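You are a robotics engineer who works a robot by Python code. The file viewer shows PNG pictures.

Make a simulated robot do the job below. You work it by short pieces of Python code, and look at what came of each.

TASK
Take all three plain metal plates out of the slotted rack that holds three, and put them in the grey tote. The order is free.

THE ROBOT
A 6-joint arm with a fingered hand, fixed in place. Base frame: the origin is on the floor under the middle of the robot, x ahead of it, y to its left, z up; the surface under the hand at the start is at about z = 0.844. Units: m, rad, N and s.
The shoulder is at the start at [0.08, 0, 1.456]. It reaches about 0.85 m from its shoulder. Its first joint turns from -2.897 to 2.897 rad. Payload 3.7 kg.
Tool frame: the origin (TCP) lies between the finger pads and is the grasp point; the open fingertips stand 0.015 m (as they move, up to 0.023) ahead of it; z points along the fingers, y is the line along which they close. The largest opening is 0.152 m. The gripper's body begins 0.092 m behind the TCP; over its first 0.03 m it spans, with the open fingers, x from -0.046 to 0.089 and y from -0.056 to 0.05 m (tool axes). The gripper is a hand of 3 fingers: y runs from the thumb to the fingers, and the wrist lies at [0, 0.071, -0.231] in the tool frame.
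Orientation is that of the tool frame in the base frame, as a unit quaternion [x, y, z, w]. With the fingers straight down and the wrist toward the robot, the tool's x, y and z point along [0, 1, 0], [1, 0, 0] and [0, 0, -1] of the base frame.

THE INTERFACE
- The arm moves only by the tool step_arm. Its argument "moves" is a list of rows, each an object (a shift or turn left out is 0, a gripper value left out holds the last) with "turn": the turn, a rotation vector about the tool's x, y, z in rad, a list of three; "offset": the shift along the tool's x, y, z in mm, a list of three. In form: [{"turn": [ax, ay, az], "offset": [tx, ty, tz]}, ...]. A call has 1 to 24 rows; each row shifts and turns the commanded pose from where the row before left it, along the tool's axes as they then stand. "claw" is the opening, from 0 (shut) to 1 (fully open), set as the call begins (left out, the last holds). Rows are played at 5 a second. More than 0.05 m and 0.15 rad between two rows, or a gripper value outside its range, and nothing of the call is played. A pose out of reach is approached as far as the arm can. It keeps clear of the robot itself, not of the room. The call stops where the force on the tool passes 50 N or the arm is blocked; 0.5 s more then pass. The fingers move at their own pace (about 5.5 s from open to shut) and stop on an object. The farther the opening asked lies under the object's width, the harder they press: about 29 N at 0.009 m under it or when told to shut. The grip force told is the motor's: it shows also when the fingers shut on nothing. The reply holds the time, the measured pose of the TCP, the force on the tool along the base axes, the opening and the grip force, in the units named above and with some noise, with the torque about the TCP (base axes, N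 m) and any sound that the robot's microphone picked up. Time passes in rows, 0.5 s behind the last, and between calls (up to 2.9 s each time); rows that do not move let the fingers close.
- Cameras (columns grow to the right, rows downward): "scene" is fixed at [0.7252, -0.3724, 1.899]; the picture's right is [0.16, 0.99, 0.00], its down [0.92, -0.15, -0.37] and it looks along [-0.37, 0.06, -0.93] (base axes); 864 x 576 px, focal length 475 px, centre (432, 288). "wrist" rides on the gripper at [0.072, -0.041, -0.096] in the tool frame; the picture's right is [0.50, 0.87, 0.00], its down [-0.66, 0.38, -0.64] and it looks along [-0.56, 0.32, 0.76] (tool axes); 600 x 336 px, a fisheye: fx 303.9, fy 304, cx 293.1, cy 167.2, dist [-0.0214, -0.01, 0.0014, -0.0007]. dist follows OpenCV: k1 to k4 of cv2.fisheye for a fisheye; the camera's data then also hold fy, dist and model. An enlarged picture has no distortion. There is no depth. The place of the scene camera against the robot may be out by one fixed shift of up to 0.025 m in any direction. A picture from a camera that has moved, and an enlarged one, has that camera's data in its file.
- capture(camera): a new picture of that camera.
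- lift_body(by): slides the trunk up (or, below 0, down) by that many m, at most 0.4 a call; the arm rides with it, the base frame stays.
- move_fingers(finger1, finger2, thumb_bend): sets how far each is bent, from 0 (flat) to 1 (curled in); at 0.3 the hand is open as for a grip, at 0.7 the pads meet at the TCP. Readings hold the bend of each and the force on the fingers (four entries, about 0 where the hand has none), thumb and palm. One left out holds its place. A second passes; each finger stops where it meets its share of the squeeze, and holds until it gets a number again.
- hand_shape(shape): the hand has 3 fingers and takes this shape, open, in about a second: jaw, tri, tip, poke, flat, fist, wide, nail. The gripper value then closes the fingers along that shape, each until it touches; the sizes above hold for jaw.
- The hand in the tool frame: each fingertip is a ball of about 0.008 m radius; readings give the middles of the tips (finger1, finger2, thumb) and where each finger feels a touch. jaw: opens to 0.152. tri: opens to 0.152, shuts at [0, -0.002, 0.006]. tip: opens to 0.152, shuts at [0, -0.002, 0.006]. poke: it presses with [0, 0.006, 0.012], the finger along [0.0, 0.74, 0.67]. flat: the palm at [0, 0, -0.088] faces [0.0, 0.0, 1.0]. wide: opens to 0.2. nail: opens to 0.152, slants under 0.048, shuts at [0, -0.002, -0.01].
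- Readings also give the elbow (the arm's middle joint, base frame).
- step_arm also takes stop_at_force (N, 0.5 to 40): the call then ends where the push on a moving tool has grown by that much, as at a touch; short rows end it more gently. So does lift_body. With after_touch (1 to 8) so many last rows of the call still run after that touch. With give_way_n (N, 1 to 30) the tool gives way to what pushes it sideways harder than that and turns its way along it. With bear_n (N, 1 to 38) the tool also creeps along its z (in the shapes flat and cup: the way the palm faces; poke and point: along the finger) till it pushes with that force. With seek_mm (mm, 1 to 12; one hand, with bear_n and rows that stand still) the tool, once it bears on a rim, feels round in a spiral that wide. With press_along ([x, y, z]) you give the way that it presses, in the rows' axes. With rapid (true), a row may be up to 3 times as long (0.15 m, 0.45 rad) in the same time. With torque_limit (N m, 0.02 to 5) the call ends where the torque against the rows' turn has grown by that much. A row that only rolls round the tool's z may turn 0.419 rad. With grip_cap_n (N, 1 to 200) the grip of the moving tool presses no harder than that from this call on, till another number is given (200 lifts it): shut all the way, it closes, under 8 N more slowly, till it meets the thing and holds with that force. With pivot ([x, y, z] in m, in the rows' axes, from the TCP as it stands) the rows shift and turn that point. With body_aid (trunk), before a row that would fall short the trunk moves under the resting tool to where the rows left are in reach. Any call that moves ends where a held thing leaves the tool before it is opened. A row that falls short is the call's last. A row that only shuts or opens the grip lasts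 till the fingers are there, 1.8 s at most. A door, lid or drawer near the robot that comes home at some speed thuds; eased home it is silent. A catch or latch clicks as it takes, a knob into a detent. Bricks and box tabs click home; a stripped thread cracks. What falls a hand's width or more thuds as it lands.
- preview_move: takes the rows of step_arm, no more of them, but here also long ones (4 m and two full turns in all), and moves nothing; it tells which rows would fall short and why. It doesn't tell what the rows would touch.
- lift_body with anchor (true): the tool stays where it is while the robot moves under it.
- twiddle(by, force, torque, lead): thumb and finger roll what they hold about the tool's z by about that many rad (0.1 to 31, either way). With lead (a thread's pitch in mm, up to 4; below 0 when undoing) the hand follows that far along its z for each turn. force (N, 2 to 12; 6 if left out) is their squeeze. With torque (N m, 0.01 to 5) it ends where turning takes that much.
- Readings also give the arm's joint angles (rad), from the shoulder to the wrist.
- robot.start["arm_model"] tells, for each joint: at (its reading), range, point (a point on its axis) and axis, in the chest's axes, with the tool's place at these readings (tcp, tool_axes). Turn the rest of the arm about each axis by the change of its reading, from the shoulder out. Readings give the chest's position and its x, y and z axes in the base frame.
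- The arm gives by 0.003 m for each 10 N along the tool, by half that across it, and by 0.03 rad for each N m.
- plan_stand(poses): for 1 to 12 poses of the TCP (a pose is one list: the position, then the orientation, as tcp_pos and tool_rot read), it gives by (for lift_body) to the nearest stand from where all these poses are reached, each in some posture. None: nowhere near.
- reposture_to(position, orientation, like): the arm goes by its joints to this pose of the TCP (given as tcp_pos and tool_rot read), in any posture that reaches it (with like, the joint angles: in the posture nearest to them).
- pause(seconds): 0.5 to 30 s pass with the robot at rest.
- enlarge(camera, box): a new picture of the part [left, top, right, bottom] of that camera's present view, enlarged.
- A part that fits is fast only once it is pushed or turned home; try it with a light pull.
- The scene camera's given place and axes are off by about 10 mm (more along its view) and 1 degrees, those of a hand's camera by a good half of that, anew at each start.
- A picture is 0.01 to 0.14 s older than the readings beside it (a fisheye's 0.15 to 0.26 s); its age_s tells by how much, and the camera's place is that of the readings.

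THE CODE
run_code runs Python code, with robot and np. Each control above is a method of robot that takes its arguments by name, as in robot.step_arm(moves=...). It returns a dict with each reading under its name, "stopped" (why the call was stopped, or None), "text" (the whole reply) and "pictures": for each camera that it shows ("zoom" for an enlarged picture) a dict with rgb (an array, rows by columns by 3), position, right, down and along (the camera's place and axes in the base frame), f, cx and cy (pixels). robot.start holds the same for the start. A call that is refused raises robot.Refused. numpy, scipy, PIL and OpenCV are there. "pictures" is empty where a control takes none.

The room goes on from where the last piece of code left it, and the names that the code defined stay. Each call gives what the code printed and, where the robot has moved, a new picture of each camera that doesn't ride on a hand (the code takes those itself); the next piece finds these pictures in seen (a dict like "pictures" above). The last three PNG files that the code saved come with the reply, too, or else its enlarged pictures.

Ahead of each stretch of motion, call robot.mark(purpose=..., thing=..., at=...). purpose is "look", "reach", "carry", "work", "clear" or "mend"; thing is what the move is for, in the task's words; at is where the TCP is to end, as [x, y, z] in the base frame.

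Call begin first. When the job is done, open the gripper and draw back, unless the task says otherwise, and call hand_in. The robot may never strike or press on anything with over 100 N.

Request:
begin()

```text
The code runs in /workdir/runs/start0.
time: 0.0
tcp_pos: [0.3424, -0.5023, 1.1728]
tool_rot: [0.707, 0.707, 0.001, -0.002]
contact_force: [-0.3, 0.1, -0.2]
wrist_torque: [-0.02, -0.01, 0.02]
width: 0.1519
grasp_force: 0.1
shape: jaw
bend: [0.3, 0.3, 0.3]
finger forces: [0.0, 0.1, 0.0, 0.1, 0.0, 0.0]
fingertips: [[0.0731, 0.0425, 0.0059], [-0.0726, 0.0416, 0.0058], [0.0001, -0.084, 0.0057]]
joint angles: [0.986, 1.347, 0.0, 0.314, -0.634, -2.011, -1.161]
elbow: [0.2668, -0.2852, 1.4139]
trunk travel left (down, up): [-0.816, 0.024]
chest position: [0.0006, -0.0011, 1.4551]
chest axes: [[1.0, 0.0, 0.0], [0.0, 1.0, 0.0002], [0.0, -0.0002, 1.0]]
at 0 s; pictures: scene
```

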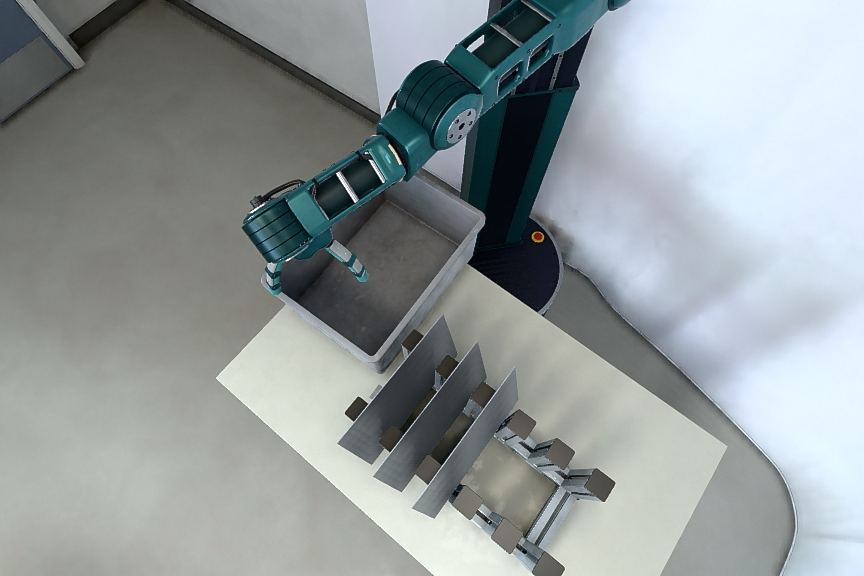

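```python
from PIL import Image
import cv2
print({k:v for k,v in robot.start.items() if k not in('pictures','text')})
s=robot.start['pictures']['scene']
print({k:v for k,v in s.items() if k!='rgb'})
z=robot.enlarge(camera='scene',box=[320,290,560,540])
Image.fromarray(z['pictures']['zoom']['rgb']).save('a.png')
print({k:v for k,v in z['pictures']['zoom'].items() if k!='rgb'},z['pictures']['zoom']['rgb'].shape)
z2=robot.enlarge(camera='scene',box=[240,150,510,390])
Image.fromarray(z2['pictures']['zoom']['rgb']).save('b.png')
w=robot.capture(camera='wrist')
Image.fromarray(w['pictures']['wrist']['rgb']).save('c.png')
print({k:v for k,v in w['pictures']['wrist'].items() if k!='rgb'})
```

```text
{'stopped': None, 'time': 0.0, 'tcp_pos': [0.3424, -0.5023, 1.1728], 'tool_rot': [0.707, 0.707, 0.001, -0.002], 'contact_force': [-0.3, 0.1, -0.2], 'wrist_torque': [-0.02, -0.01, 0.02], 'width': 0.1519, 'grasp_force': 0.1, 'shape': 'jaw', 'bend': [0.3, 0.3, 0.3], 'finger forces': [0.0, 0.1, 0.0, 0.1, 0.0, 0.0], 'fingertips': [[0.0731, 0.0425, 0.0059], [-0.0726, 0.0416, 0.0058], [0.0001, -0.084, 0.0057]], 'joint angles': [0.986, 1.347, 0.0, 0.314, -0.634, -2.011, -1.161], 'elbow': [0.2668, -0.2852, 1.4139], 'trunk travel left (down, up)': [-0.816, 0.024], 'chest position': [0.0006, -0.0011, 1.4551], 'chest axes': [[1.0, 0.0, 0.0], [0.0, 1.0, 0.0002], [0.0, -0.0002, 1.0]], 'arm_model': {'at': [0.98646, 1.34757, 0.0, 0.31398, -0.63373, -2.0101, -1.16064], 'range': [[-2.86234, 2.86234], [-1.15192, 2.16421], [0.0, 0.0], [0.03491, 2.56563], [-2.86234, 2.86234], [-2.00713, 0.95993], [-3.00197, 3.00197]], 'point': [[0.08, 0.0003, 0.0983], [0.08, 0.0003, 0.0001], [0.1351, -0.083, -0.0226], [0.2679, -0.2838, -0.0412], [0.3156, -0.356, -0.0685], [0.4134, -0.5038, -0.0523], [0.3683, -0.5037, -0.1059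]], 'axis': [[0.0, -0.0002, -1.0], [-0.8341, -0.5517, 0.0001], [0.0, 0.0, 0.0], [-0.8341, -0.5517, 0.0001], [0.5494, -0.8306, 0.0909], [-0.7018, -0.3996, 0.5898], [-0.6441, 0.0022, -0.7649]], 'slides': [False, False, False, False, False, False, False], 'tcp': [0.3423, -0.5033, -0.2828], 'tool_axes': [[0.0007, 1.0, 0.0023], [1.0, -0.0007, -0.0017], [-0.0017, 0.0023, -1.0]]}}
{'position': array([ 0.7252, -0.3724,  1.899 ]), 'right': array([0.1597, 0.9872, 0.    ]), 'down': array([ 0.916 , -0.1482, -0.3727]), 'along': array([-0.3679,  0.0595, -0.9279]), 'f': 475.1, 'cx': 432.0, 'cy': 288.0, 'age_s': 0.096}
{'position': array([ 0.7252, -0.3724,  1.899 ]), 'right': array([0.1597, 0.9872, 0.    ]), 'down': array([ 0.916 , -0.1482, -0.3727]), 'along': array([-0.3679,  0.0595, -0.9279]), 'f': 1094.7, 'cx': 413.6, 'cy': -4.6, 'age_s': 0.096} (576, 864, 3)
{'position': array([ 0.3023, -0.4317,  1.2688]), 'right': array([ 0.8668,  0.4986, -0.0016]), 'down': array([ 0.3835, -0.6646,  0.6413]), 'along': array([ 0.3187, -0.5565, -0.7673]), 'f': 303.9, 'cx': 293.1, 'cy': 167.2, 'fy': 304.0, 'dist': array([-0.0214, -0.01  ,  0.0014, -0.0007]), 'model': 'fisheye', 'age_s': 0.189}
at 0 s; pictures: a.png, b.png, c.png
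```

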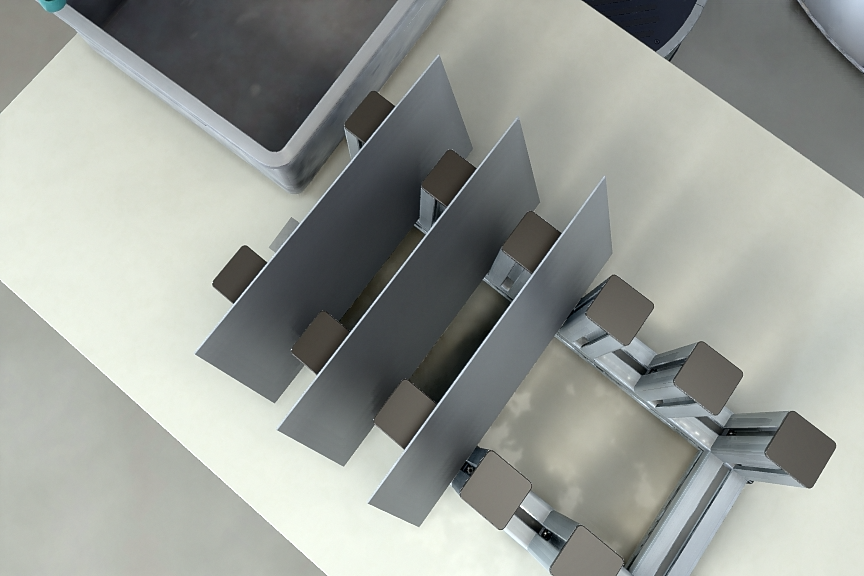

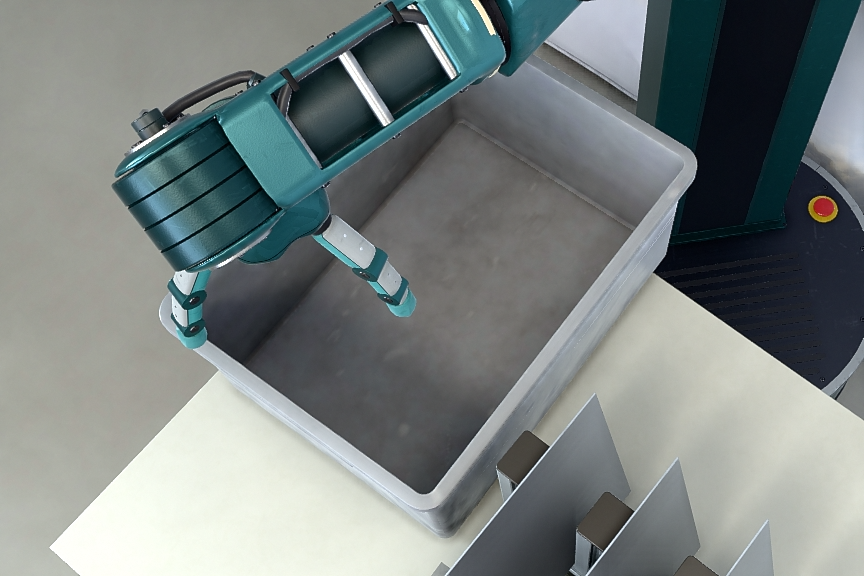

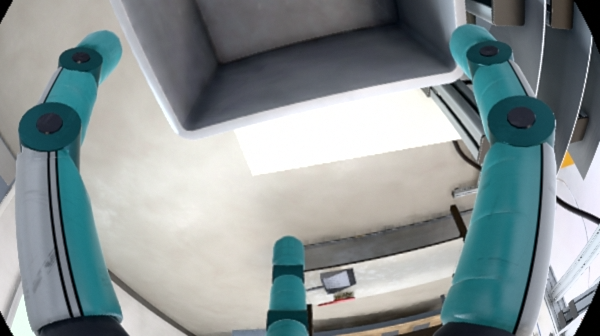

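```python
def zoom(cam,box,name=None):
    z=robot.enlarge(camera=cam,box=box)['pictures']['zoom']
    if name: Image.fromarray(z['rgb']).save(name)
    return z
ZA=zoom('scene',[390,300,540,400],'a.png')
ZB=zoom('scene',[320,410,490,523],'b.png')
ZC=zoom('scene',[430,390,700,570],'c.png')
for z in (ZA,ZB,ZC): print(z['f'],z['cx'],z['cy'],z['rgb'].shape)
```

```text
2736.8 241.9 -69.1 (576, 864, 3)
2414.8 569.2 -619.2 (576, 864, 3)
1520.4 6.4 -326.4 (576, 864, 3)
at 0 s; pictures: a.png, b.png, c.png
```

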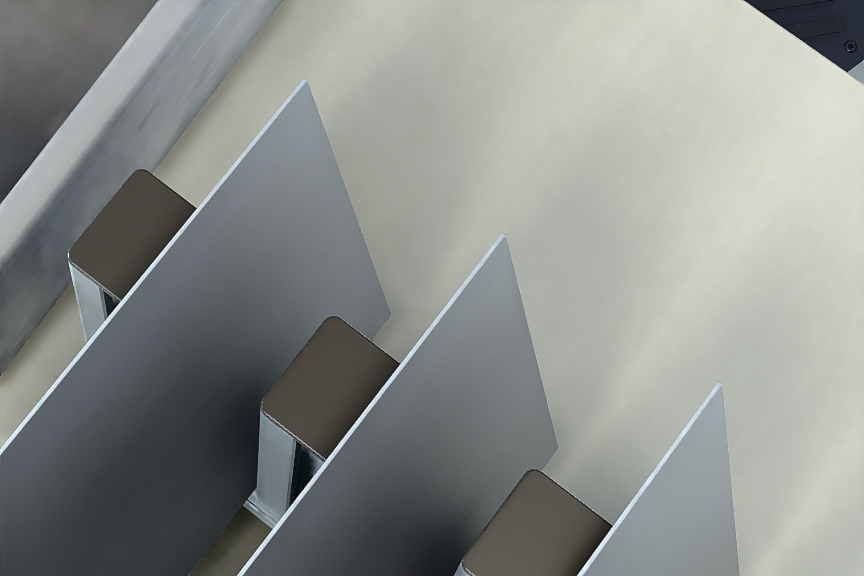

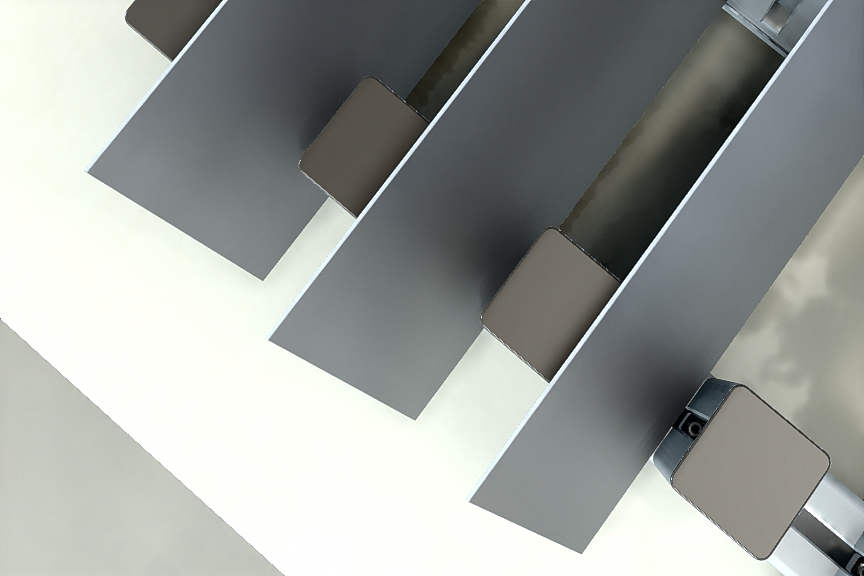

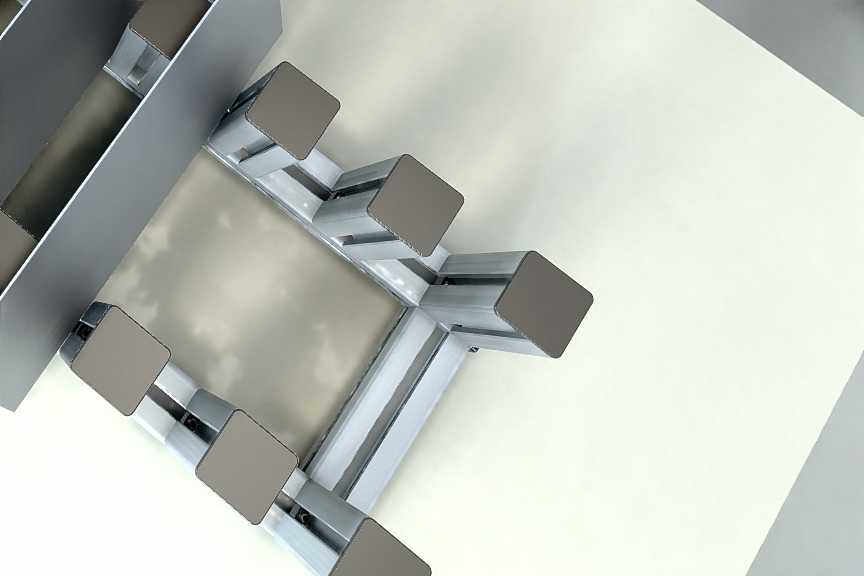

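```python
from scipy.optimize import least_squares
from scipy.spatial.transform import Rotation as Rot
np.set_printoptions(precision=4,suppress=True)
def ray(c,u,v):
    if c.get('model')=='fisheye':
        K=np.array([[c['f'],0,c['cx']],[0,c['fy'],c['cy']],[0,0,1]])
        x,y=cv2.fisheye.undistortPoints(np.array([[[u,v]]],float),K,np.array(c['dist']))[0,0]
    else:
        x,y=(u-c['cx'])/c['f'],(v-c['cy'])/c['f']
    d=np.array(c['along'])+x*np.array(c['right'])+y*np.array(c['down'])
    return np.array(c['position']),d/np.linalg.norm(d)
def atz(c,u,v,z):
    o,d=ray(c,u,v); return o+d*(z-o[2])/d[2]
def proj(c,p):
    q=np.array(p)-c['position']; x,y,z=q@c['right'],q@c['down'],q@c['along']
    if c.get('model')=='fisheye':
        r=np.hypot(x,y); th=np.arctan2(r,z); k=c['dist']
        td=th*(1+k[0]*th**2+k[1]*th**4+k[2]*th**6+k[3]*th**8)
        return np.array([c['cx']+c['f']*td*x/r,c['cy']+c['fy']*td*y/r])
    return np.array([c['cx']+c['f']*x/z,c['cy']+c['f']*y/z])
Z1=z1=robot.enlarge(camera='scene',box=[320,290,560,540])['pictures']['zoom']
Z2=z2['pictures']['zoom']
W0=w['pictures']['wrist']
obs={1:[(ZA,306,80),(ZA,391,315),(ZB,87,172),(ZB,263,281)],
2:[(ZA,504,235),(ZA,558,448),(ZB,269,340),(ZB,416,420)],
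3:[(ZA,721,384),(Z1,612,253),(ZB,470,501),(ZB,582,554)]}
def corners(p,zb):
    x,y,yaw,lean,L,H=p
    a=np.array([np.cos(yaw),np.sin(yaw),0]); n=np.array([-np.sin(yaw),np.cos(yaw),0])
    up=np.cos(lean)*np.array([0,0,1])+np.sin(lean)*n
    b=np.array([x,y,zb])
    return [b-a*L/2+up*H,b-a*L/2,b+a*L/2+up*H,b+a*L/2]
for zb in (0.884,):
  for k,o in obs.items():
    r=least_squares(lambda p:np.concatenate([proj(c,q)-[u,v] for (c,u,v),q in zip(o,corners(p,zb))]),[0.55,-0.4,-0.8,0,0.3,0.2])
    print(k,r.x,np.degrees(r.x[2:4]),r.fun); print(np.array(corners(r.x,zb)))
# table corners
for uv in [(217,378),(727,447),(286,304)]: print(atz(s,*uv,0.844))
# post tops
for zt in (0.96,0.984,1.0):
    P=[atz(ZC,*uv,zt) for uv in [(530,248),(596,296),(558,361),(493,311)]]
    print(zt,[np.linalg.norm(P[i]-P[i-1]) for i in range(4)],np.mean(P,0))
    print([atz(ZC,*uv,zt) for uv in [(293,110),(416,205),(544,304),(121,360),(247,467)]])
def tri(*obs):
    A=np.zeros((3,3));b=np.zeros(3);R=[]
    for c,u,v in obs:
        o,d=ray(c,u,v);M=np.eye(3)-np.outer(d,d);A+=M;b+=M@o;R.append((o,M))
    p=np.linalg.solve(A,b);return p,[np.linalg.norm(M@(p-o)) for o,M in R]
print('table corner',tri((Z2,50,548),(W0,252,176)))
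print('tote corner',tri((Z2,160,312),(W0,186,137)))
R0=Rot.from_quat(robot.start['tool_rot']).as_matrix()
for t in robot.start['fingertips']: print(proj(Z2,np.array(robot.start['tcp_pos'])+R0@t),proj(W0,np.array(robot.start['tcp_pos'])+R0@t))
```

```text
1 [ 0.5835 -0.382  -0.8253 -0.2334  0.2867  0.1979] [-47.2837 -13.3756] [ 0.1195  0.1834 -0.092  -0.1707 -0.3358  0.0649  0.3551 -0.1292]
[[ 0.4527 -0.3077  1.0765]
 [ 0.4863 -0.2766  0.884 ]
 [ 0.6471 -0.5183  1.0765]
 [ 0.6807 -0.4873  0.884 ]]
2 [ 0.6431 -0.3296 -0.824  -0.2335  0.2864  0.1974] [-47.214 -13.379] [ 0.1695  0.0891 -0.2274 -0.1201 -0.0714 -0.2117  0.1123  0.2721]
[[ 0.5123 -0.2555  1.076 ]
 [ 0.5458 -0.2245  0.884 ]
 [ 0.7068 -0.4658  1.076 ]
 [ 0.7404 -0.4347  0.884 ]]
3 [ 0.6991 -0.2737 -0.8242 -0.2335  0.2865  0.1964] [-47.2239 -13.3781] [-0.067   0.0944  0.4264 -0.118  -0.309   0.3513  0.2843 -0.4983]
[[ 0.5684 -0.1994  1.0751]
 [ 0.6018 -0.1686  0.884 ]
 [ 0.763  -0.4098  1.0751]
 [ 0.7964 -0.3789  0.884 ]]
[ 0.4435 -0.8112  0.844 ]
[0.7631 0.2519 0.844 ]
[ 0.292  -0.6516  0.844 ]
0.96 [np.float64(0.042096599023217), np.float64(0.04294782283783388), np.float64(0.04289582604391434), np.float64(0.04240418773898616)] [ 0.7843 -0.0711  0.96  ]
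[array([ 0.6573, -0.1882,  0.96  ]), array([ 0.721 , -0.1296,  0.96  ]), array([ 0.7845, -0.0713,  0.96  ]), array([ 0.7746, -0.315 ,  0.96  ]), array([ 0.8385, -0.2566,  0.96  ])]
0.984 [np.float64(0.041020647610482956), np.float64(0.04185011490587645), np.float64(0.04179944710349471), np.float64(0.04132037463383629)] [ 0.7828 -0.0788  0.984 ]
[array([ 0.659 , -0.1929,  0.984 ]), array([ 0.7211, -0.1358,  0.984 ]), array([ 0.783, -0.079,  0.984]), array([ 0.7733, -0.3165,  0.984 ]), array([ 0.8356, -0.2596,  0.984 ])]
1.0 [np.float64(0.04030334666866039), np.float64(0.041118309617904816), np.float64(0.041068527809881794), np.float64(0.040597832563736426)] [ 0.7818 -0.0839  1.    ]
[array([ 0.6602, -0.196 ,  1.    ]), array([ 0.7212, -0.1399,  1.    ]), array([ 0.782 , -0.0841,  1.    ]), array([ 0.7725, -0.3174,  1.    ]), array([ 0.8336, -0.2616,  1.    ])]
table corner (array([ 0.4335, -0.8299,  0.8057]), [np.float64(0.00015326788478769098), np.float64(0.0001532678847875555)])
tote corner (array([ 0.2876, -0.6623,  0.983 ]), [np.float64(0.0003112164635994074), np.float64(0.00031121646359936995)])
[411.6221 287.7072] [473.6443  80.1487]
[203.0427 317.415 ] [292.4429 264.1867]
[294.6743 147.7473] [112.8148  80.4207]
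at 0 s; pictures: 008_zoom.png
```

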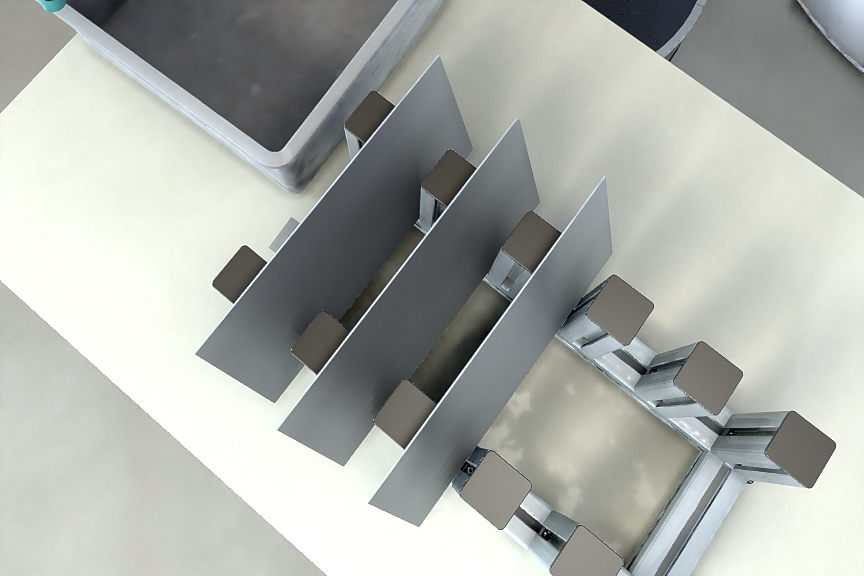

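```python
WA=zoom('wrist',[400,0,600,170],'a.png')
WB=zoom('wrist',[20,0,280,190],'b.png')
Image.fromarray(cv2.resize(W0['rgb'],None,fx=2.5,fy=2.5,interpolation=cv2.INTER_CUBIC)).save('c.png')
for z in (WA,WB): print({k:v for k,v in z.items() if k!='rgb'},z['rgb'].shape)
```

```text
{'position': array([ 0.3023, -0.4317,  1.2688]), 'right': array([ 0.8668,  0.4986, -0.0016]), 'down': array([ 0.3835, -0.6646,  0.6413]), 'along': array([ 0.3187, -0.5565, -0.7673]), 'f': 277.8, 'cx': 4.1, 'cy': 595.5, 'age_s': 0.189} (600, 600, 3)
{'position': array([ 0.3023, -0.4317,  1.2688]), 'right': array([ 0.8668,  0.4986, -0.0016]), 'down': array([ 0.3835, -0.6646,  0.6413]), 'along': array([ 0.3187, -0.5565, -0.7673]), 'f': 370.8, 'cx': 615.9, 'cy': 467.9, 'age_s': 0.189} (600, 600, 3)
at 0 s; pictures: a.png, b.png, c.png
```

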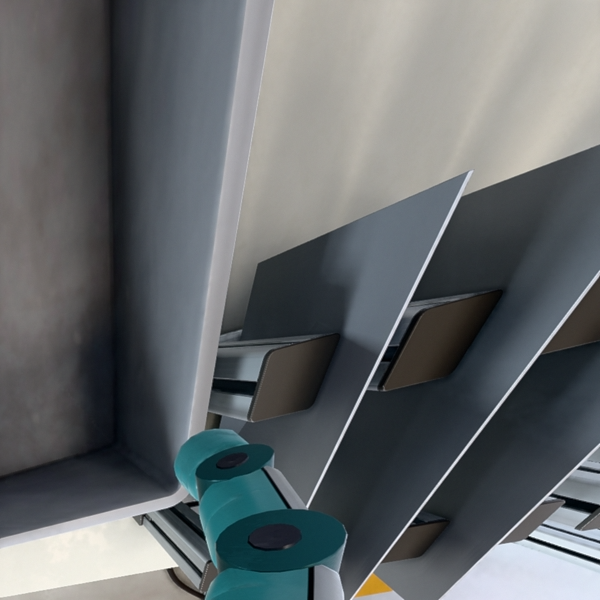

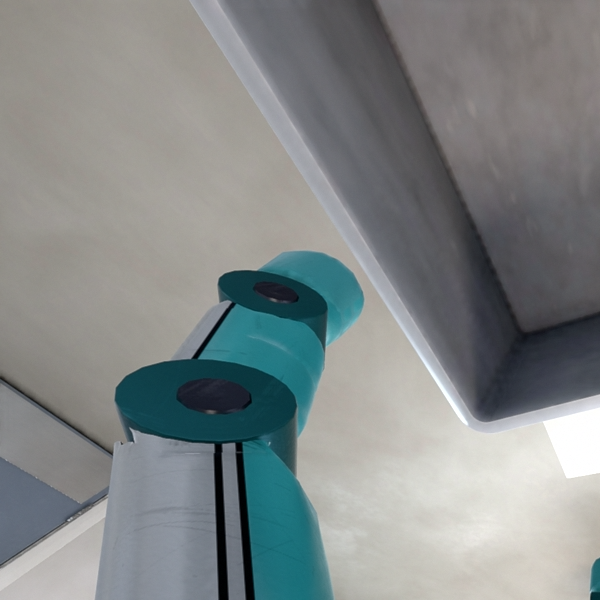

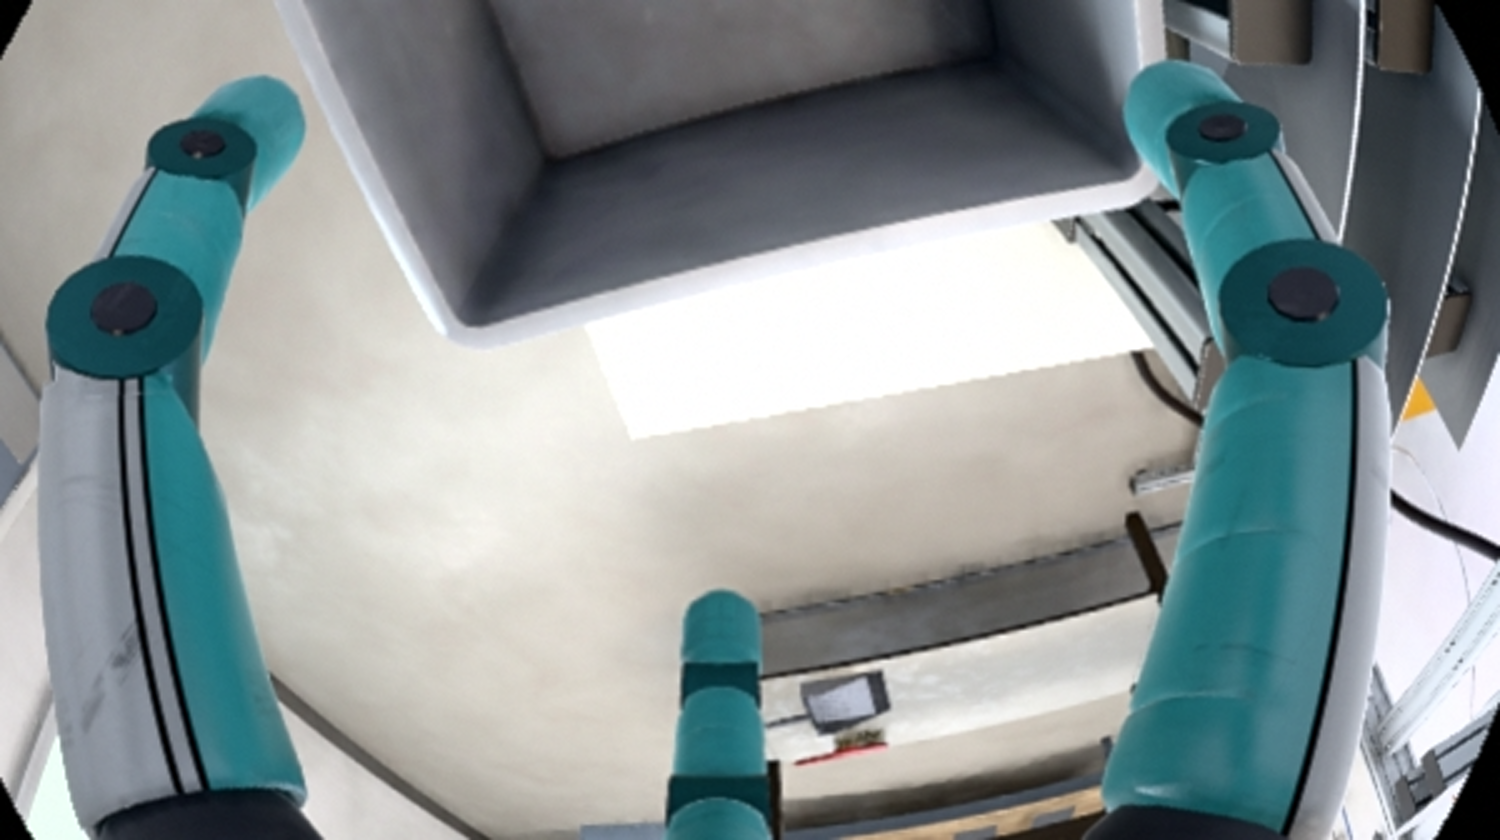

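```python
print('p1 top far',tri((ZA,306,80),(WA,472,171)))
print('p1 bot far',tri((ZA,391,315),(WA,258,263)))
print('post0 c',tri((ZA,141,166),(WA,267,351)), tri((ZA,66,257),(WA,249,423)))
print('post1 c',tri((ZA,333,313),(WA,422,310)), tri((ZA,259,406),(WA,382,392)))
print('tote floor',tri((Z2,243,362),(WB,523,333)))
print('table',tri((Z2,50,548),(WB,567,478)))
ZT=zoom('scene',[255,240,400,380],'a.png')
ZU=zoom('scene',[360,165,500,275],'b.png')
WC=zoom('wrist',[100,0,500,100],'c.png')
print(WC['f'],WC['cx'],WC['cy'])
```

```text
p1 top far (array([ 0.4426, -0.2966,  1.0698]), [np.float64(0.012737959120925194), np.float64(0.012737959120925249)])
p1 bot far (array([ 0.4765, -0.2639,  0.8703]), [np.float64(0.013027817762075383), np.float64(0.013027817762075308)])
post0 c (array([ 0.4519, -0.352 ,  1.0258]), [np.float64(0.011885219021238914), np.float64(0.011885219021238838)]) (array([ 0.4806, -0.3811,  1.0261]), [np.float64(0.011157036079078081), np.float64(0.011157036079078121)])
post1 c (array([ 0.5112, -0.2976,  1.0301]), [np.float64(0.012513285183954314), np.float64(0.012513285183954245)]) (array([ 0.5389, -0.3264,  1.0308]), [np.float64(0.011819798901951645), np.float64(0.011819798901951714)])
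tote floor (array([ 0.2842, -0.6275,  0.8305]), [np.float64(0.003238013792708457), np.float64(0.0032380137927085816)])
table (array([ 0.4345, -0.8286,  0.8058]), [np.float64(0.0012705134830437758), np.float64(0.0012705134830437316)])
324.8 284.1 463.9
at 0 s; pictures: a.png, b.png, c.png
```

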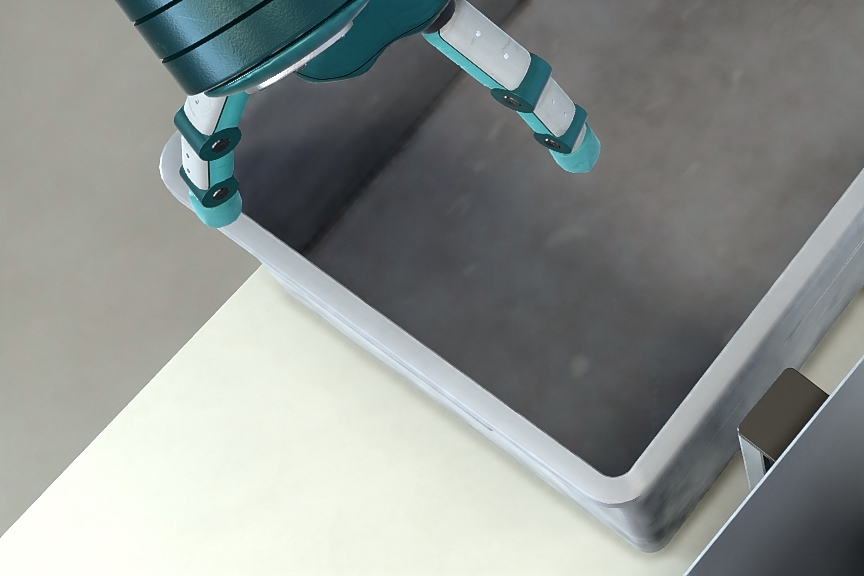

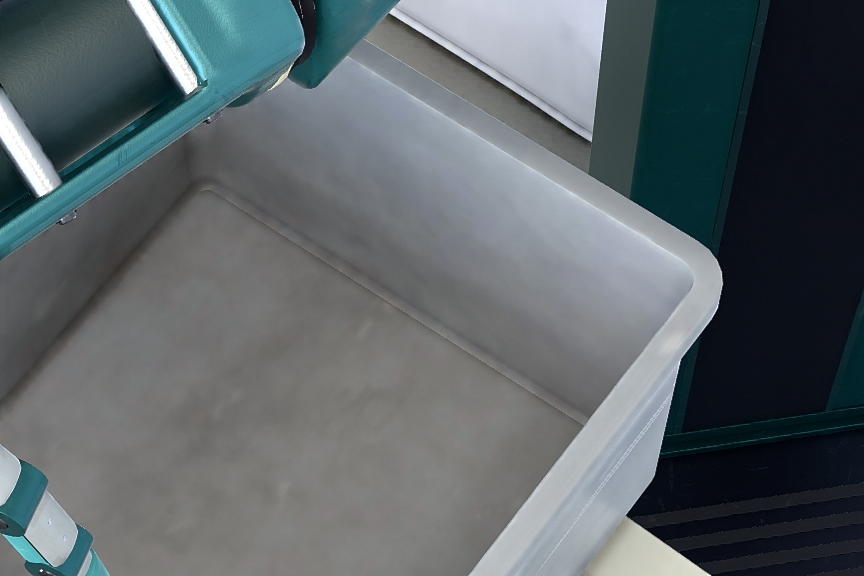

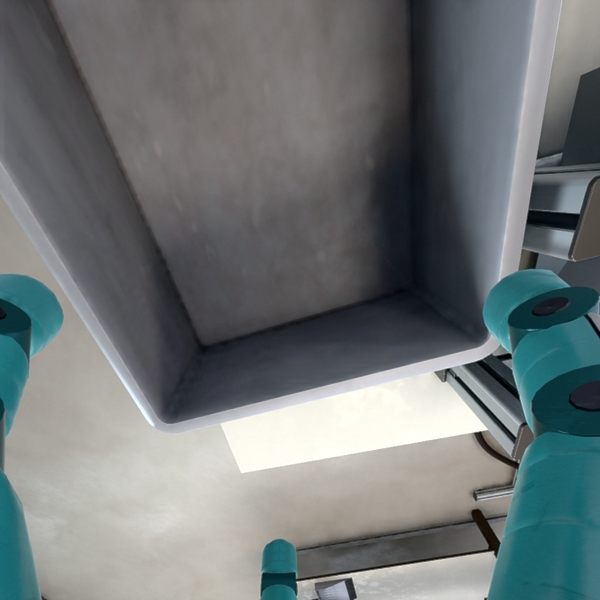

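```python
def pose(r): return np.array(r['tcp_pos']),Rot.from_quat(r['tool_rot']).as_matrix()
P0=pose(robot.start)
for c in (W0,WA,WB,WC): c['pose']=P0
# params
PAR={}
def addp(n,v,sig=None): PAR[n]=[np.atleast_1d(np.array(v,float)),None if sig is None else (np.atleast_1d(np.array(v,float)).copy(),np.array(sig,float))]
addp('sp',[0,0,0],0.015);addp('sr',[0,0,0],0.013);addp('wp',[0,0,0],0.005);addp('wr',[0,0,0],0.008)
addp('pip',[0.085,-0.04,0.012],[.02,.02,.003]);addp('dip',[0.09,-0.01,0.011],[.02,.02,.003]);addp('tip',[0.084,0.006],[.002,.004])
addp('pl1',[0.5835,-0.382,-0.825,-0.233]);addp('pl2',[0.643,-0.33,-0.824,-0.233]);addp('pl3',[0.699,-0.274,-0.824,-0.233])
addp('LH',[0.287,0.197]);addp('zb',0.884);addp('zt',0.842,0.006)
addp('table',[0.44,-0.81,-0.82,0.5,1.0])
addp('rack',[0.48,-0.35,-0.824,0.083,0.165,0.04,1.02])
addp('tote',[0.28,-0.43,-0.82]);addp('tin',[0.185,0.135]);addp('tout',[0.2,0.15]);addp('tfl',[0.17,0.12]);addp('zrim',0.99)
def cam(c,p):
    d=dict(c)
    if 'pose' in c:
        R=c['pose'][1]; dp=R@p['wp']; dR=Rot.from_rotvec(R@p['wr']).as_matrix()
    else: dp=p['sp']; dR=Rot.from_rotvec(p['sr']).as_matrix()
    d['position']=c['position']+dp
    for k in('right','down','along'): d[k]=dR@c[k]
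    return d
FA={1:np.radians(30),2:np.radians(150),3:np.radians(270)}
def fj(P,f,name,side):
    def g(p):
        e=np.array([np.cos(FA[f]),np.sin(FA[f]),0]);t=np.array([-e[1],e[0],0]);q=p[name]
        return P[0]+P[1]@(e*q[0]+np.array([0,0,q[1]])+(t*side*q[2] if side else 0))
    return g
def plc(k,i): return lambda p: corners([*p['pl%d'%k],*p['LH']],p['zb'][0])[i]
def an(yaw): return np.array([np.cos(yaw),np.sin(yaw),0]),np.array([-np.sin(yaw),np.cos(yaw),0])
def post(i,j,sa=0,sn=0):
    def g(p):
        x,y,yaw,pitch,sep,wd,z=p['rack'];a,n=an(yaw)
        return np.array([x,y,z])+n*(i*pitch+sn*wd/2)+a*(j*sep+sa*wd/2)
    return g
def tab(i,j):
    def g(p):
        x,y,yaw,A,B=p['table'];a,n=an(yaw);return np.array([x,y,p['zt'][0]])-a*A*i+n*B*j
    return g
def tot(name,sa,sn):
    def g(p):
        x,y,yaw=p['tote'];a,n=an(yaw);z=p['zt'][0]+0.004 if name=='tfl' else p['zrim'][0]
        return np.array([x,y,z])+a*sa*p[name][0]+n*sn*p[name][1]
    return g
OB=[]
def pt(c,uv,g,sig): OB.append(('p',c,np.array(uv,float),g,sig))
def ln(c,uvs,g1,g2,sig):
    for uv in uvs: OB.append(('l',c,np.array(uv,float),(g1,g2),sig))
for k,o in obs.items():
    for i,(c,u,v) in enumerate(o): pt(c,(u,v),plc(k,i),1.5)
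pt(WA,(472,171),plc(1,0),1.5);pt(WA,(258,263),plc(1,1),1.5)
ln(WA,[(311,500)],plc(1,0),plc(1,2),1.5);ln(WA,[(598,275),(356,596)],plc(2,0),plc(2,2),1.5)
pt(ZT,(512,100),fj(P0,1,'pip',1),2);pt(ZT,(551,142),fj(P0,1,'dip',1),2);pt(ZT,(575,150),fj(P0,1,'tip',0),5)
pt(ZT,(220,144),fj(P0,2,'pip',-1),2);pt(ZT,(222,193),fj(P0,2,'dip',-1),2);pt(ZT,(216,203),fj(P0,2,'tip',0),5)
pt(WA,(273,536),fj(P0,1,'pip',-1),2);pt(WA,(231,461),fj(P0,1,'dip',-1),2)
pt(WB,(214,396),fj(P0,3,'pip',1),2);pt(WB,(276,292),fj(P0,3,'dip',1),2)
for f,uv in {1:(1175,110),3:(255,122),2:(722,628)}.items(): pt(W0,np.array(uv)/2.5,fj(P0,f,'tip',0),4)
pt(Z2,(50,548),tab(0,0),1.5);pt(WB,(567,478),tab(0,0),1.5);pt(s,(727,447),tab(1,1),1)
ln(ZT,[(260,266),(2,536)],tab(0,0),tab(1,0),2);ln(ZB,[(2,320),(284,574)],tab(0,0),tab(0,1),2)
ln(ZU,[(629,517)],tab(1,0),tab(1,1),2);ln(s,[(662,574)],tab(1,1),tab(0,1),1);ln(WC,[(484,431)],tab(0,0),tab(0,1),1.5)
for (i,j),uv in {(3,0):(293,110),(4,0):(416,205),(5,0):(544,304),(3,1):(121,360),(4,1):(247,467)}.items(): pt(ZC,uv,post(i,j),1.5)
pt(ZA,(141,166),post(0,0,-1,-1),3);pt(WA,(267,351),post(0,0,-1,-1),3);pt(ZA,(66,257),post(0,0,1,-1),3);pt(WA,(249,423),post(0,0,1,-1),3)
pt(ZA,(333,313),post(1,0,-1,-1),3);pt(WA,(422,310),post(1,0,-1,-1),3);pt(ZA,(259,406),post(1,0,1,-1),3);pt(WA,(382,392),post(1,0,1,-1),3)
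ln(ZT,[(245,213),(600,471)],tot('tin',1,-1),tot('tin',1,1),2);ln(ZT,[(636,464),(862,169)],tot('tin',1,1),tot('tin',-1,1),2)
ln(ZU,[(470,574),(686,294)],tot('tin',1,1),tot('tin',-1,1),2);ln(ZU,[(352,58),(676,256)],tot('tin',-1,-1),tot('tin',-1,1),2)
ln(ZU,[(368,40),(700,243)],tot('tout',-1,-1),tot('tout',-1,1),2)
ln(WB,[(190,2),(462,420)],tot('tout',-1,-1),tot('tout',1,-1),3);ln(WB,[(218,2),(468,408)],tot('tin',-1,-1),tot('tin',1,-1),2)
ln(WC,[(180,421),(478,346)],tot('tin',1,-1),tot('tin',1,1),2);ln(WA,[(246,2),(190,430)],tot('tin',1,1),tot('tin',-1,1),2);ln(WA,[(273,2),(206,425)],tot('tout',1,1),tot('tout',-1,1),2)
pt(WB,(523,333),tot('tfl',1,-1),3);pt(WC,(410,289),tot('tfl',1,1),3);pt(ZU,(203,184),tot('tfl',-1,-1),6)
ln(ZU,[(582,422)],tot('tfl',-1,-1),tot('tfl',-1,1),5);ln(ZT,[(312,245)],tot('tfl',-1,-1),tot('tfl',1,-1),5)
def res1(o,p):
    t,c,uv,g,sig=o;cc=cam(c,p)
    if t=='p': return (proj(cc,g(p))-uv)/sig
    A=g[0](p)-cc['position'];B=g[1](p)-cc['position'];N=np.cross(A,B)
    l=np.array([N@cc['right'],N@cc['down'],N@cc['along']])
    return np.array([(l[0]*(uv[0]-c['cx'])+l[1]*(uv[1]-c['cy'])+l[2]*c['f'])/np.hypot(l[0],l[1])/sig])
def BA():
    names=list(PAR);sz=np.cumsum([0]+[len(PAR[n][0]) for n in names])
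    un=lambda x:{n:x[sz[i]:sz[i+1]] for i,n in enumerate(names)}
    def f(x):
        p=un(x);r=[res1(o,p) for o in OB]
        r+=[(p[n]-PAR[n][1][0])/PAR[n][1][1] for n in names if PAR[n][1] is not None]
        return np.concatenate(r)
    r=least_squares(f,np.concatenate([PAR[n][0] for n in names]),loss='soft_l1',f_scale=1.5,x_scale=0.01)
    p=un(r.x);sd=un(np.sqrt(np.diag(np.linalg.pinv(r.jac.T@r.jac))))
    for n in names: PAR[n][0]=p[n].copy();print(n,p[n],'+-',sd[n])
    print('cost',r.cost,len(r.fun))
    for i,o in enumerate(OB):
        e=res1(o,p)
        if np.abs(e).max()>2: print('big',i,o[0],o[2],e*o[4])
    return p
M=BA()
```

```text
sp [-0.0109  0.0028  0.0088] +- [0.0054 0.0031 0.0097]
sr [ 0.006  -0.0055 -0.0044] +- [0.0029 0.0031 0.0037]
wp [-0.0094  0.0088 -0.0009] +- [0.001  0.0007 0.0032]
wr [-0.0048  0.0017  0.0054] +- [0.0038 0.0035 0.0031]
pip [ 0.0695 -0.0478  0.0088] +- [0.001  0.0031 0.0008]
dip [ 0.0806 -0.0158  0.009 ] +- [0.0011 0.0031 0.0007]
tip [0.0847 0.0079] +- [0.0013 0.003 ]
pl1 [ 0.577  -0.3726 -0.8293 -0.2406] +- [0.0031 0.002  0.0041 0.0048]
pl2 [ 0.6373 -0.3201 -0.8281 -0.2403] +- [0.0038 0.0026 0.0041 0.0046]
pl3 [ 0.6942 -0.264  -0.8286 -0.2398] +- [0.0045 0.0033 0.0042 0.0051]
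LH [0.289  0.1998] +- [0.0036 0.0029]
zb [0.8834] +- [0.005]
zt [0.8423] +- [0.0049]
table [ 0.4344 -0.8066 -0.8306  0.5754  0.9686] +- [0.0024 0.0039 0.0042 0.0069 0.0117]
rack [ 0.4801 -0.3554 -0.8303  0.0799  0.16    0.0388  1.04  ] +- [0.0019 0.002  0.0041 0.001  0.0021 0.0009 0.0036]
tote [ 0.2612 -0.4049 -0.7838] +- [0.0014 0.0015 0.0041]
tin [0.1874 0.1379] +- [0.0024 0.0018]
tout [0.1985 0.149 ] +- [0.0027 0.0021]
tfl [0.1824 0.1322] +- [0.0028 0.0026]
zrim [1.0231] +- [0.0037]
cost 11.550297468759826 145
at 0 s; pictures: none, as the robot has not moved
```

```python
AM=robot.start['arm_model'];CH=np.array(robot.start['chest position'])
def fk(q,ch=None):
    ch=CH if ch is None else ch
    R=np.eye(3);t=np.zeros(3);pts=[]
    for i in range(7):
        p=np.array(AM['point'][i]);ax=np.array(AM['axis'][i]);pts.append(R@p+t+ch)
        Ri=Rot.from_rotvec(ax*(q[i]-AM['at'][i])).as_matrix()
        t=t+R@(p-Ri@p);R=R@Ri
    return R@np.array(AM['tcp'])+t+ch,R@np.array(AM['tool_axes']).T,np.array(pts)
IDX=[0,1,3,4,5,6];RG=np.array(AM['range'])[IDX];RG[2,0]=0.25
def ik(p,R,q0):
    def full(x): q=np.zeros(7);q[IDX]=x;return q
    def f(x):
        a,b,_=fk(full(x));return np.r_[a-p,0.3*Rot.from_matrix(b@R.T).as_rotvec()]
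    r=least_squares(f,np.clip(np.array(q0)[IDX],RG[:,0]+1e-3,RG[:,1]-1e-3),bounds=(RG[:,0],RG[:,1]))
    return full(r.x),np.linalg.norm(r.fun)
Zv=np.array([0,0,1.])
def ori(yaw,lam,phi,sg=-1):
    a,n=an(yaw);up=np.cos(lam)*Zv+np.sin(lam)*n;nn=np.cos(lam)*n-np.sin(lam)*Zv
    z=-np.cos(phi)*up+np.sin(phi)*a;y=sg*nn
    return np.column_stack([np.cross(y,z),y,z])
def wd(p,R): return np.linalg.norm(p+R@[0,0.071,-0.231]-(CH+[0.08,0,0]))
def plate(k):
    x,y,yaw,lam=M['pl%d'%k];a,n=an(yaw);up=np.cos(lam)*Zv+np.sin(lam)*n
    b=np.array([x,y,M['zb'][0]]);return dict(b=b,top=b+up*M['LH'][1],a=a,n=n,up=up,nn=np.cos(lam)*n-np.sin(lam)*Zv,yaw=yaw,lam=lam)
for sg in (1,-1):
  for k in (1,2,3):
    P=plate(k);g=P['top']-P['up']*0.014;l=P['b']-P['n']*0.019+Zv*0.37
    print(sg,k,[(ph,round(wd(g,ori(P['yaw'],P['lam'],np.radians(ph),sg)),3),round(wd(l,ori(P['yaw'],0,np.radians(ph),sg)),3)) for ph in (0,10,15,20,30)])
P=plate(1);print(P)
print(ik(P['top'],ori(P['yaw'],P['lam'],np.radians(14)),[0.9,1.0,0,0.7,0.6,-1.2,1.0]))
```

```text
1 1 [(0, np.float64(0.633), np.float64(0.632)), (10, np.float64(0.596), np.float64(0.594)), (15, np.float64(0.578), np.float64(0.575)), (20, np.float64(0.562), np.float64(0.556)), (30, np.float64(0.534), np.float64(0.521))]
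1 2 [(0, np.float64(0.651), np.float64(0.66)), (10, np.float64(0.614), np.float64(0.623)), (15, np.float64(0.597), np.float64(0.605)), (20, np.float64(0.582), np.float64(0.587)), (30, np.float64(0.555), np.float64(0.554))]
1 3 [(0, np.float64(0.673), np.float64(0.691)), (10, np.float64(0.638), np.float64(0.656)), (15, np.float64(0.622), np.float64(0.639)), (20, np.float64(0.607), np.float64(0.622)), (30, np.float64(0.582), np.float64(0.591))]
-1 1 [(0, np.float64(0.639), np.float64(0.61)), (10, np.float64(0.601), np.float64(0.57)), (15, np.float64(0.584), np.float64(0.55)), (20, np.float64(0.568), np.float64(0.531)), (30, np.float64(0.54), np.float64(0.494))]
-1 2 [(0, np.float64(0.639), np.float64(0.621)), (10, np.float64(0.602), np.float64(0.581)), (15, np.float64(0.585), np.float64(0.562)), (20, np.float64(0.569), np.float64(0.543)), (30, np.float64(0.541), np.float64(0.507))]
-1 3 [(0, np.float64(0.644), np.float64(0.636)), (10, np.float64(0.608), np.float64(0.598)), (15, np.float64(0.591), np.float64(0.579)), (20, np.float64(0.576), np.float64(0.561)), (30, np.float64(0.549), np.float64(0.526))]
{'b': array([ 0.577 , -0.3726,  0.8834]), 'top': array([ 0.5419, -0.4048,  1.0775]), 'a': array([ 0.6754, -0.7375,  0.    ]), 'n': array([0.7375, 0.6754, 0.    ]), 'up': array([-0.1757, -0.1609,  0.9712]), 'nn': array([0.7162, 0.6559, 0.2383]), 'yaw': np.float64(-0.8293081059732113), 'lam': np.float64(-0.24061021825257625)}
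(array([ 0.9276,  0.9174,  0.    ,  0.795 ,  0.9545, -1.5466,  1.4711]), np.float64(6.513923394357573e-11))
at 0 s; pictures: none, as the robot has not moved
```

```python
from scipy.spatial.transform import Slerp
CMD=[P0[0].copy(),P0[1].copy()]
LAST=robot.start
def ease(N,ra=0.25,rb=0.3):
    t=(np.arange(N*20)+.5)/(N*20);v=np.minimum(1,np.minimum(t/max(ra,1e-6),(1-t)/max(rb,1e-6)));v=np.sin(v*np.pi/2)
    c=np.cumsum(v)/v.sum();return c[19::20]
def bez(pts,t):
    pts=[np.array(p,float) for p in pts]
    while len(pts)>1: pts=[(1-t)*a+t*b for a,b in zip(pts,pts[1:])]
    return pts[0]
def rows_of(path):
    p,R=CMD;out=[]
    for p2,R2 in path:
        out.append(dict(offset=[float(x) for x in R.T@(p2-p)*1000],turn=[float(x) for x in Rot.from_matrix(R.T@R2).as_rotvec()]));p,R=p2,R2
    return out
def check(path,show=False):
    q=np.array(LAST['joint angles']);rows=rows_of(path);worst=0;dq=0
    for p,R in path:
        q2,e=ik(p,R,q);worst=max(worst,e);dq=max(dq,np.abs(q2-q).max());q=q2
        if show: print(p,q,round(e,4),'elbow',fk(q)[2][3])
    print('rows',len(rows),'max mm',max(np.linalg.norm(r['offset']) for r in rows).round(1),'max rad',max(np.linalg.norm(r['turn']) for r in rows).round(3),'ik err',round(worst,4),'dq',round(dq,3),'qend',q)
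    t=robot.preview_move(moves=rows)['text'];print(t);return worst
def brief(r):
    for k in ('stopped','time','tcp_pos','tool_rot','contact_force','wrist_torque','width','grasp_force','bend','finger forces','fingertips','joint angles','chest position'): print(k,r.get(k),end='; ')
    print();print({k:v for k,v in r.items() if k not in robot.start and k!='pictures'})
def go(path,**kw):
    global LAST
    r=robot.step_arm(moves=rows_of(path),**kw);LAST=r
    if r['stopped']: CMD[:]=pose(r)
    else: CMD[:]=[path[-1][0].copy(),path[-1][1].copy()]
    print(r['text']);p,R=pose(r);print('err',p-path[-1][0],Rot.from_matrix(R@path[-1][1].T).as_rotvec())
    return r
def slerp(Ra,Rb,t): return Ra@Rot.from_rotvec(Rot.from_matrix(Ra.T@Rb).as_rotvec()*t).as_matrix()
PHI=np.radians(15)
def grasp(k,depth=0.02):
    P=plate(k);R=ori(P['yaw'],P['lam'],PHI)
    return P['top']-P['up']*depth-R[:,2]*0.006+R[:,1]*0.002,R
g,Rg=grasp(1);P=plate(1);pre=g+P['up']*0.065
path=[(bez([CMD[0],pre+P['up']*0.05,pre],t),slerp(CMD[1],Rg,t)) for t in ease(21,0.2,0.25)]
e=check(path,True)
```

```text
[ 0.3462 -0.5006  1.1728] [ 0.9822  1.3767  0.      0.25   -0.6109 -2.0012 -1.1143] 0.0003 elbow [ 0.2703 -0.285   1.4238]
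[ 0.3567 -0.4958  1.1729] [ 0.9791  1.3711  0.      0.25   -0.5674 -2.0071 -1.0454] 0.0132 elbow [ 0.2711 -0.2842  1.4219]
[ 0.372  -0.4889  1.1728] [ 0.9757  1.3603  0.      0.25   -0.4936 -2.0071 -0.9354] 0.0336 elbow [ 0.2718 -0.2833  1.4183]
[ 0.3895 -0.4809  1.1724] [ 0.9709  1.347   0.      0.25   -0.3935 -2.0071 -0.7907] 0.0546 elbow [ 0.2729 -0.2819  1.4137]
[ 0.4066 -0.4731  1.1716] [ 0.9642  1.3336  0.      0.25   -0.2763 -2.0071 -0.6251] 0.0717 elbow [ 0.2744 -0.2801  1.4091]
[ 0.4227 -0.4657  1.1706] [ 0.9556  1.322   0.      0.25   -0.1478 -2.0071 -0.4457] 0.0833 elbow [ 0.2765 -0.278   1.4052]
[ 0.4376 -0.4588  1.1692] [ 0.9458  1.3138  0.      0.25   -0.0119 -2.0071 -0.257 ] 0.089 elbow [ 0.279  -0.2757  1.4024]
[ 0.4514 -0.4524  1.1675] [ 0.9367  1.3101  0.      0.25    0.1258 -2.0071 -0.0665] 0.0887 elbow [ 0.2813 -0.2738  1.4012]
[ 0.4641 -0.4465  1.1654] [ 0.9305  1.3106  0.      0.25    0.2594 -2.0071  0.1174] 0.0826 elbow [ 0.283  -0.2725  1.4013]
[ 0.4757 -0.441   1.163 ] [ 0.9289  1.3141  0.      0.25    0.3838 -2.0071  0.288 ] 0.0714 elbow [ 0.2836 -0.2724  1.4025]
[ 0.4862 -0.4361  1.1603] [ 0.9327  1.319   0.      0.25    0.4963 -2.0071  0.4415] 0.0563 elbow [ 0.2827 -0.2733  1.4042]
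[ 0.4956 -0.4315  1.1573] [ 0.9415  1.3236  0.      0.25    0.5961 -2.0071  0.5773] 0.0391 elbow [ 0.2804 -0.2753  1.4058]
[ 0.5039 -0.4275  1.1539] [ 0.9548  1.3271  0.      0.25    0.6837 -2.0071  0.6966] 0.0248 elbow [ 0.2769 -0.2781  1.4069]
[ 0.511  -0.4239  1.1502] [ 0.9582  1.3152  0.      0.25    0.7575 -1.9379  0.8103] 0.0174 elbow [ 0.2756 -0.2782  1.4029]
[ 0.5171 -0.4209  1.1462] [ 0.9599  1.3013  0.      0.25    0.8196 -1.8576  0.9151] 0.0091 elbow [ 0.2747 -0.2779  1.3982]
[ 0.5221 -0.4182  1.1419] [ 0.9609  1.2811  0.      0.263   0.8728 -1.7777  1.0178] 0.0 elbow [ 0.2737 -0.2771  1.3914]
[ 0.5259 -0.4161  1.1373] [ 0.9603  1.1018  0.      0.6395  0.9403 -1.8006  1.2716] 0.0 elbow [ 0.2642 -0.2633  1.3322]
[ 0.5283 -0.4147  1.133 ] [ 0.9585  1.0193  0.      0.7956  0.9636 -1.7508  1.4135] 0.0 elbow [ 0.2582 -0.2538  1.3063]
[ 0.5297 -0.4137  1.1295] [ 0.9562  0.9643  0.      0.8945  0.9686 -1.7018  1.5122] 0.0 elbow [ 0.2538 -0.2463  1.2895]
[ 0.5303 -0.4133  1.1271] [ 0.9542  0.932   0.      0.9508  0.9666 -1.6681  1.5714] 0.0 elbow [ 0.2511 -0.2415  1.2799]
[ 0.5305 -0.4131  1.1263] [ 0.9535  0.9213  0.      0.9691  0.965  -1.6561  1.5912] 0.0 elbow [ 0.2502 -0.2398  1.2768]
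rows 21 max mm 19.2 max rad 0.139 ik err 0.089 dq 0.377 qend [ 0.9535  0.9213  0.      0.9691  0.965  -1.6561  1.5912]
would fall short: row 2, 3, 4, 5, 6, 7, 8, 9, 10, 11, 12, 13, 14, 15, 16, 17, 18, 19, 20 (row 2: joint 5 at its end (1 is at the shoulder); short by 0.012 m and 0.07 rad; another posture of the arm reaches the last pose; with body_aid the robot looks for a place from which the rows are in reach)
fingertips at the last pose, as now bent (base frame): [[0.547, -0.497, 1.129], [0.458, -0.387, 1.092], [0.593, -0.36, 1.14]]
at 0 s; pictures: scene
```

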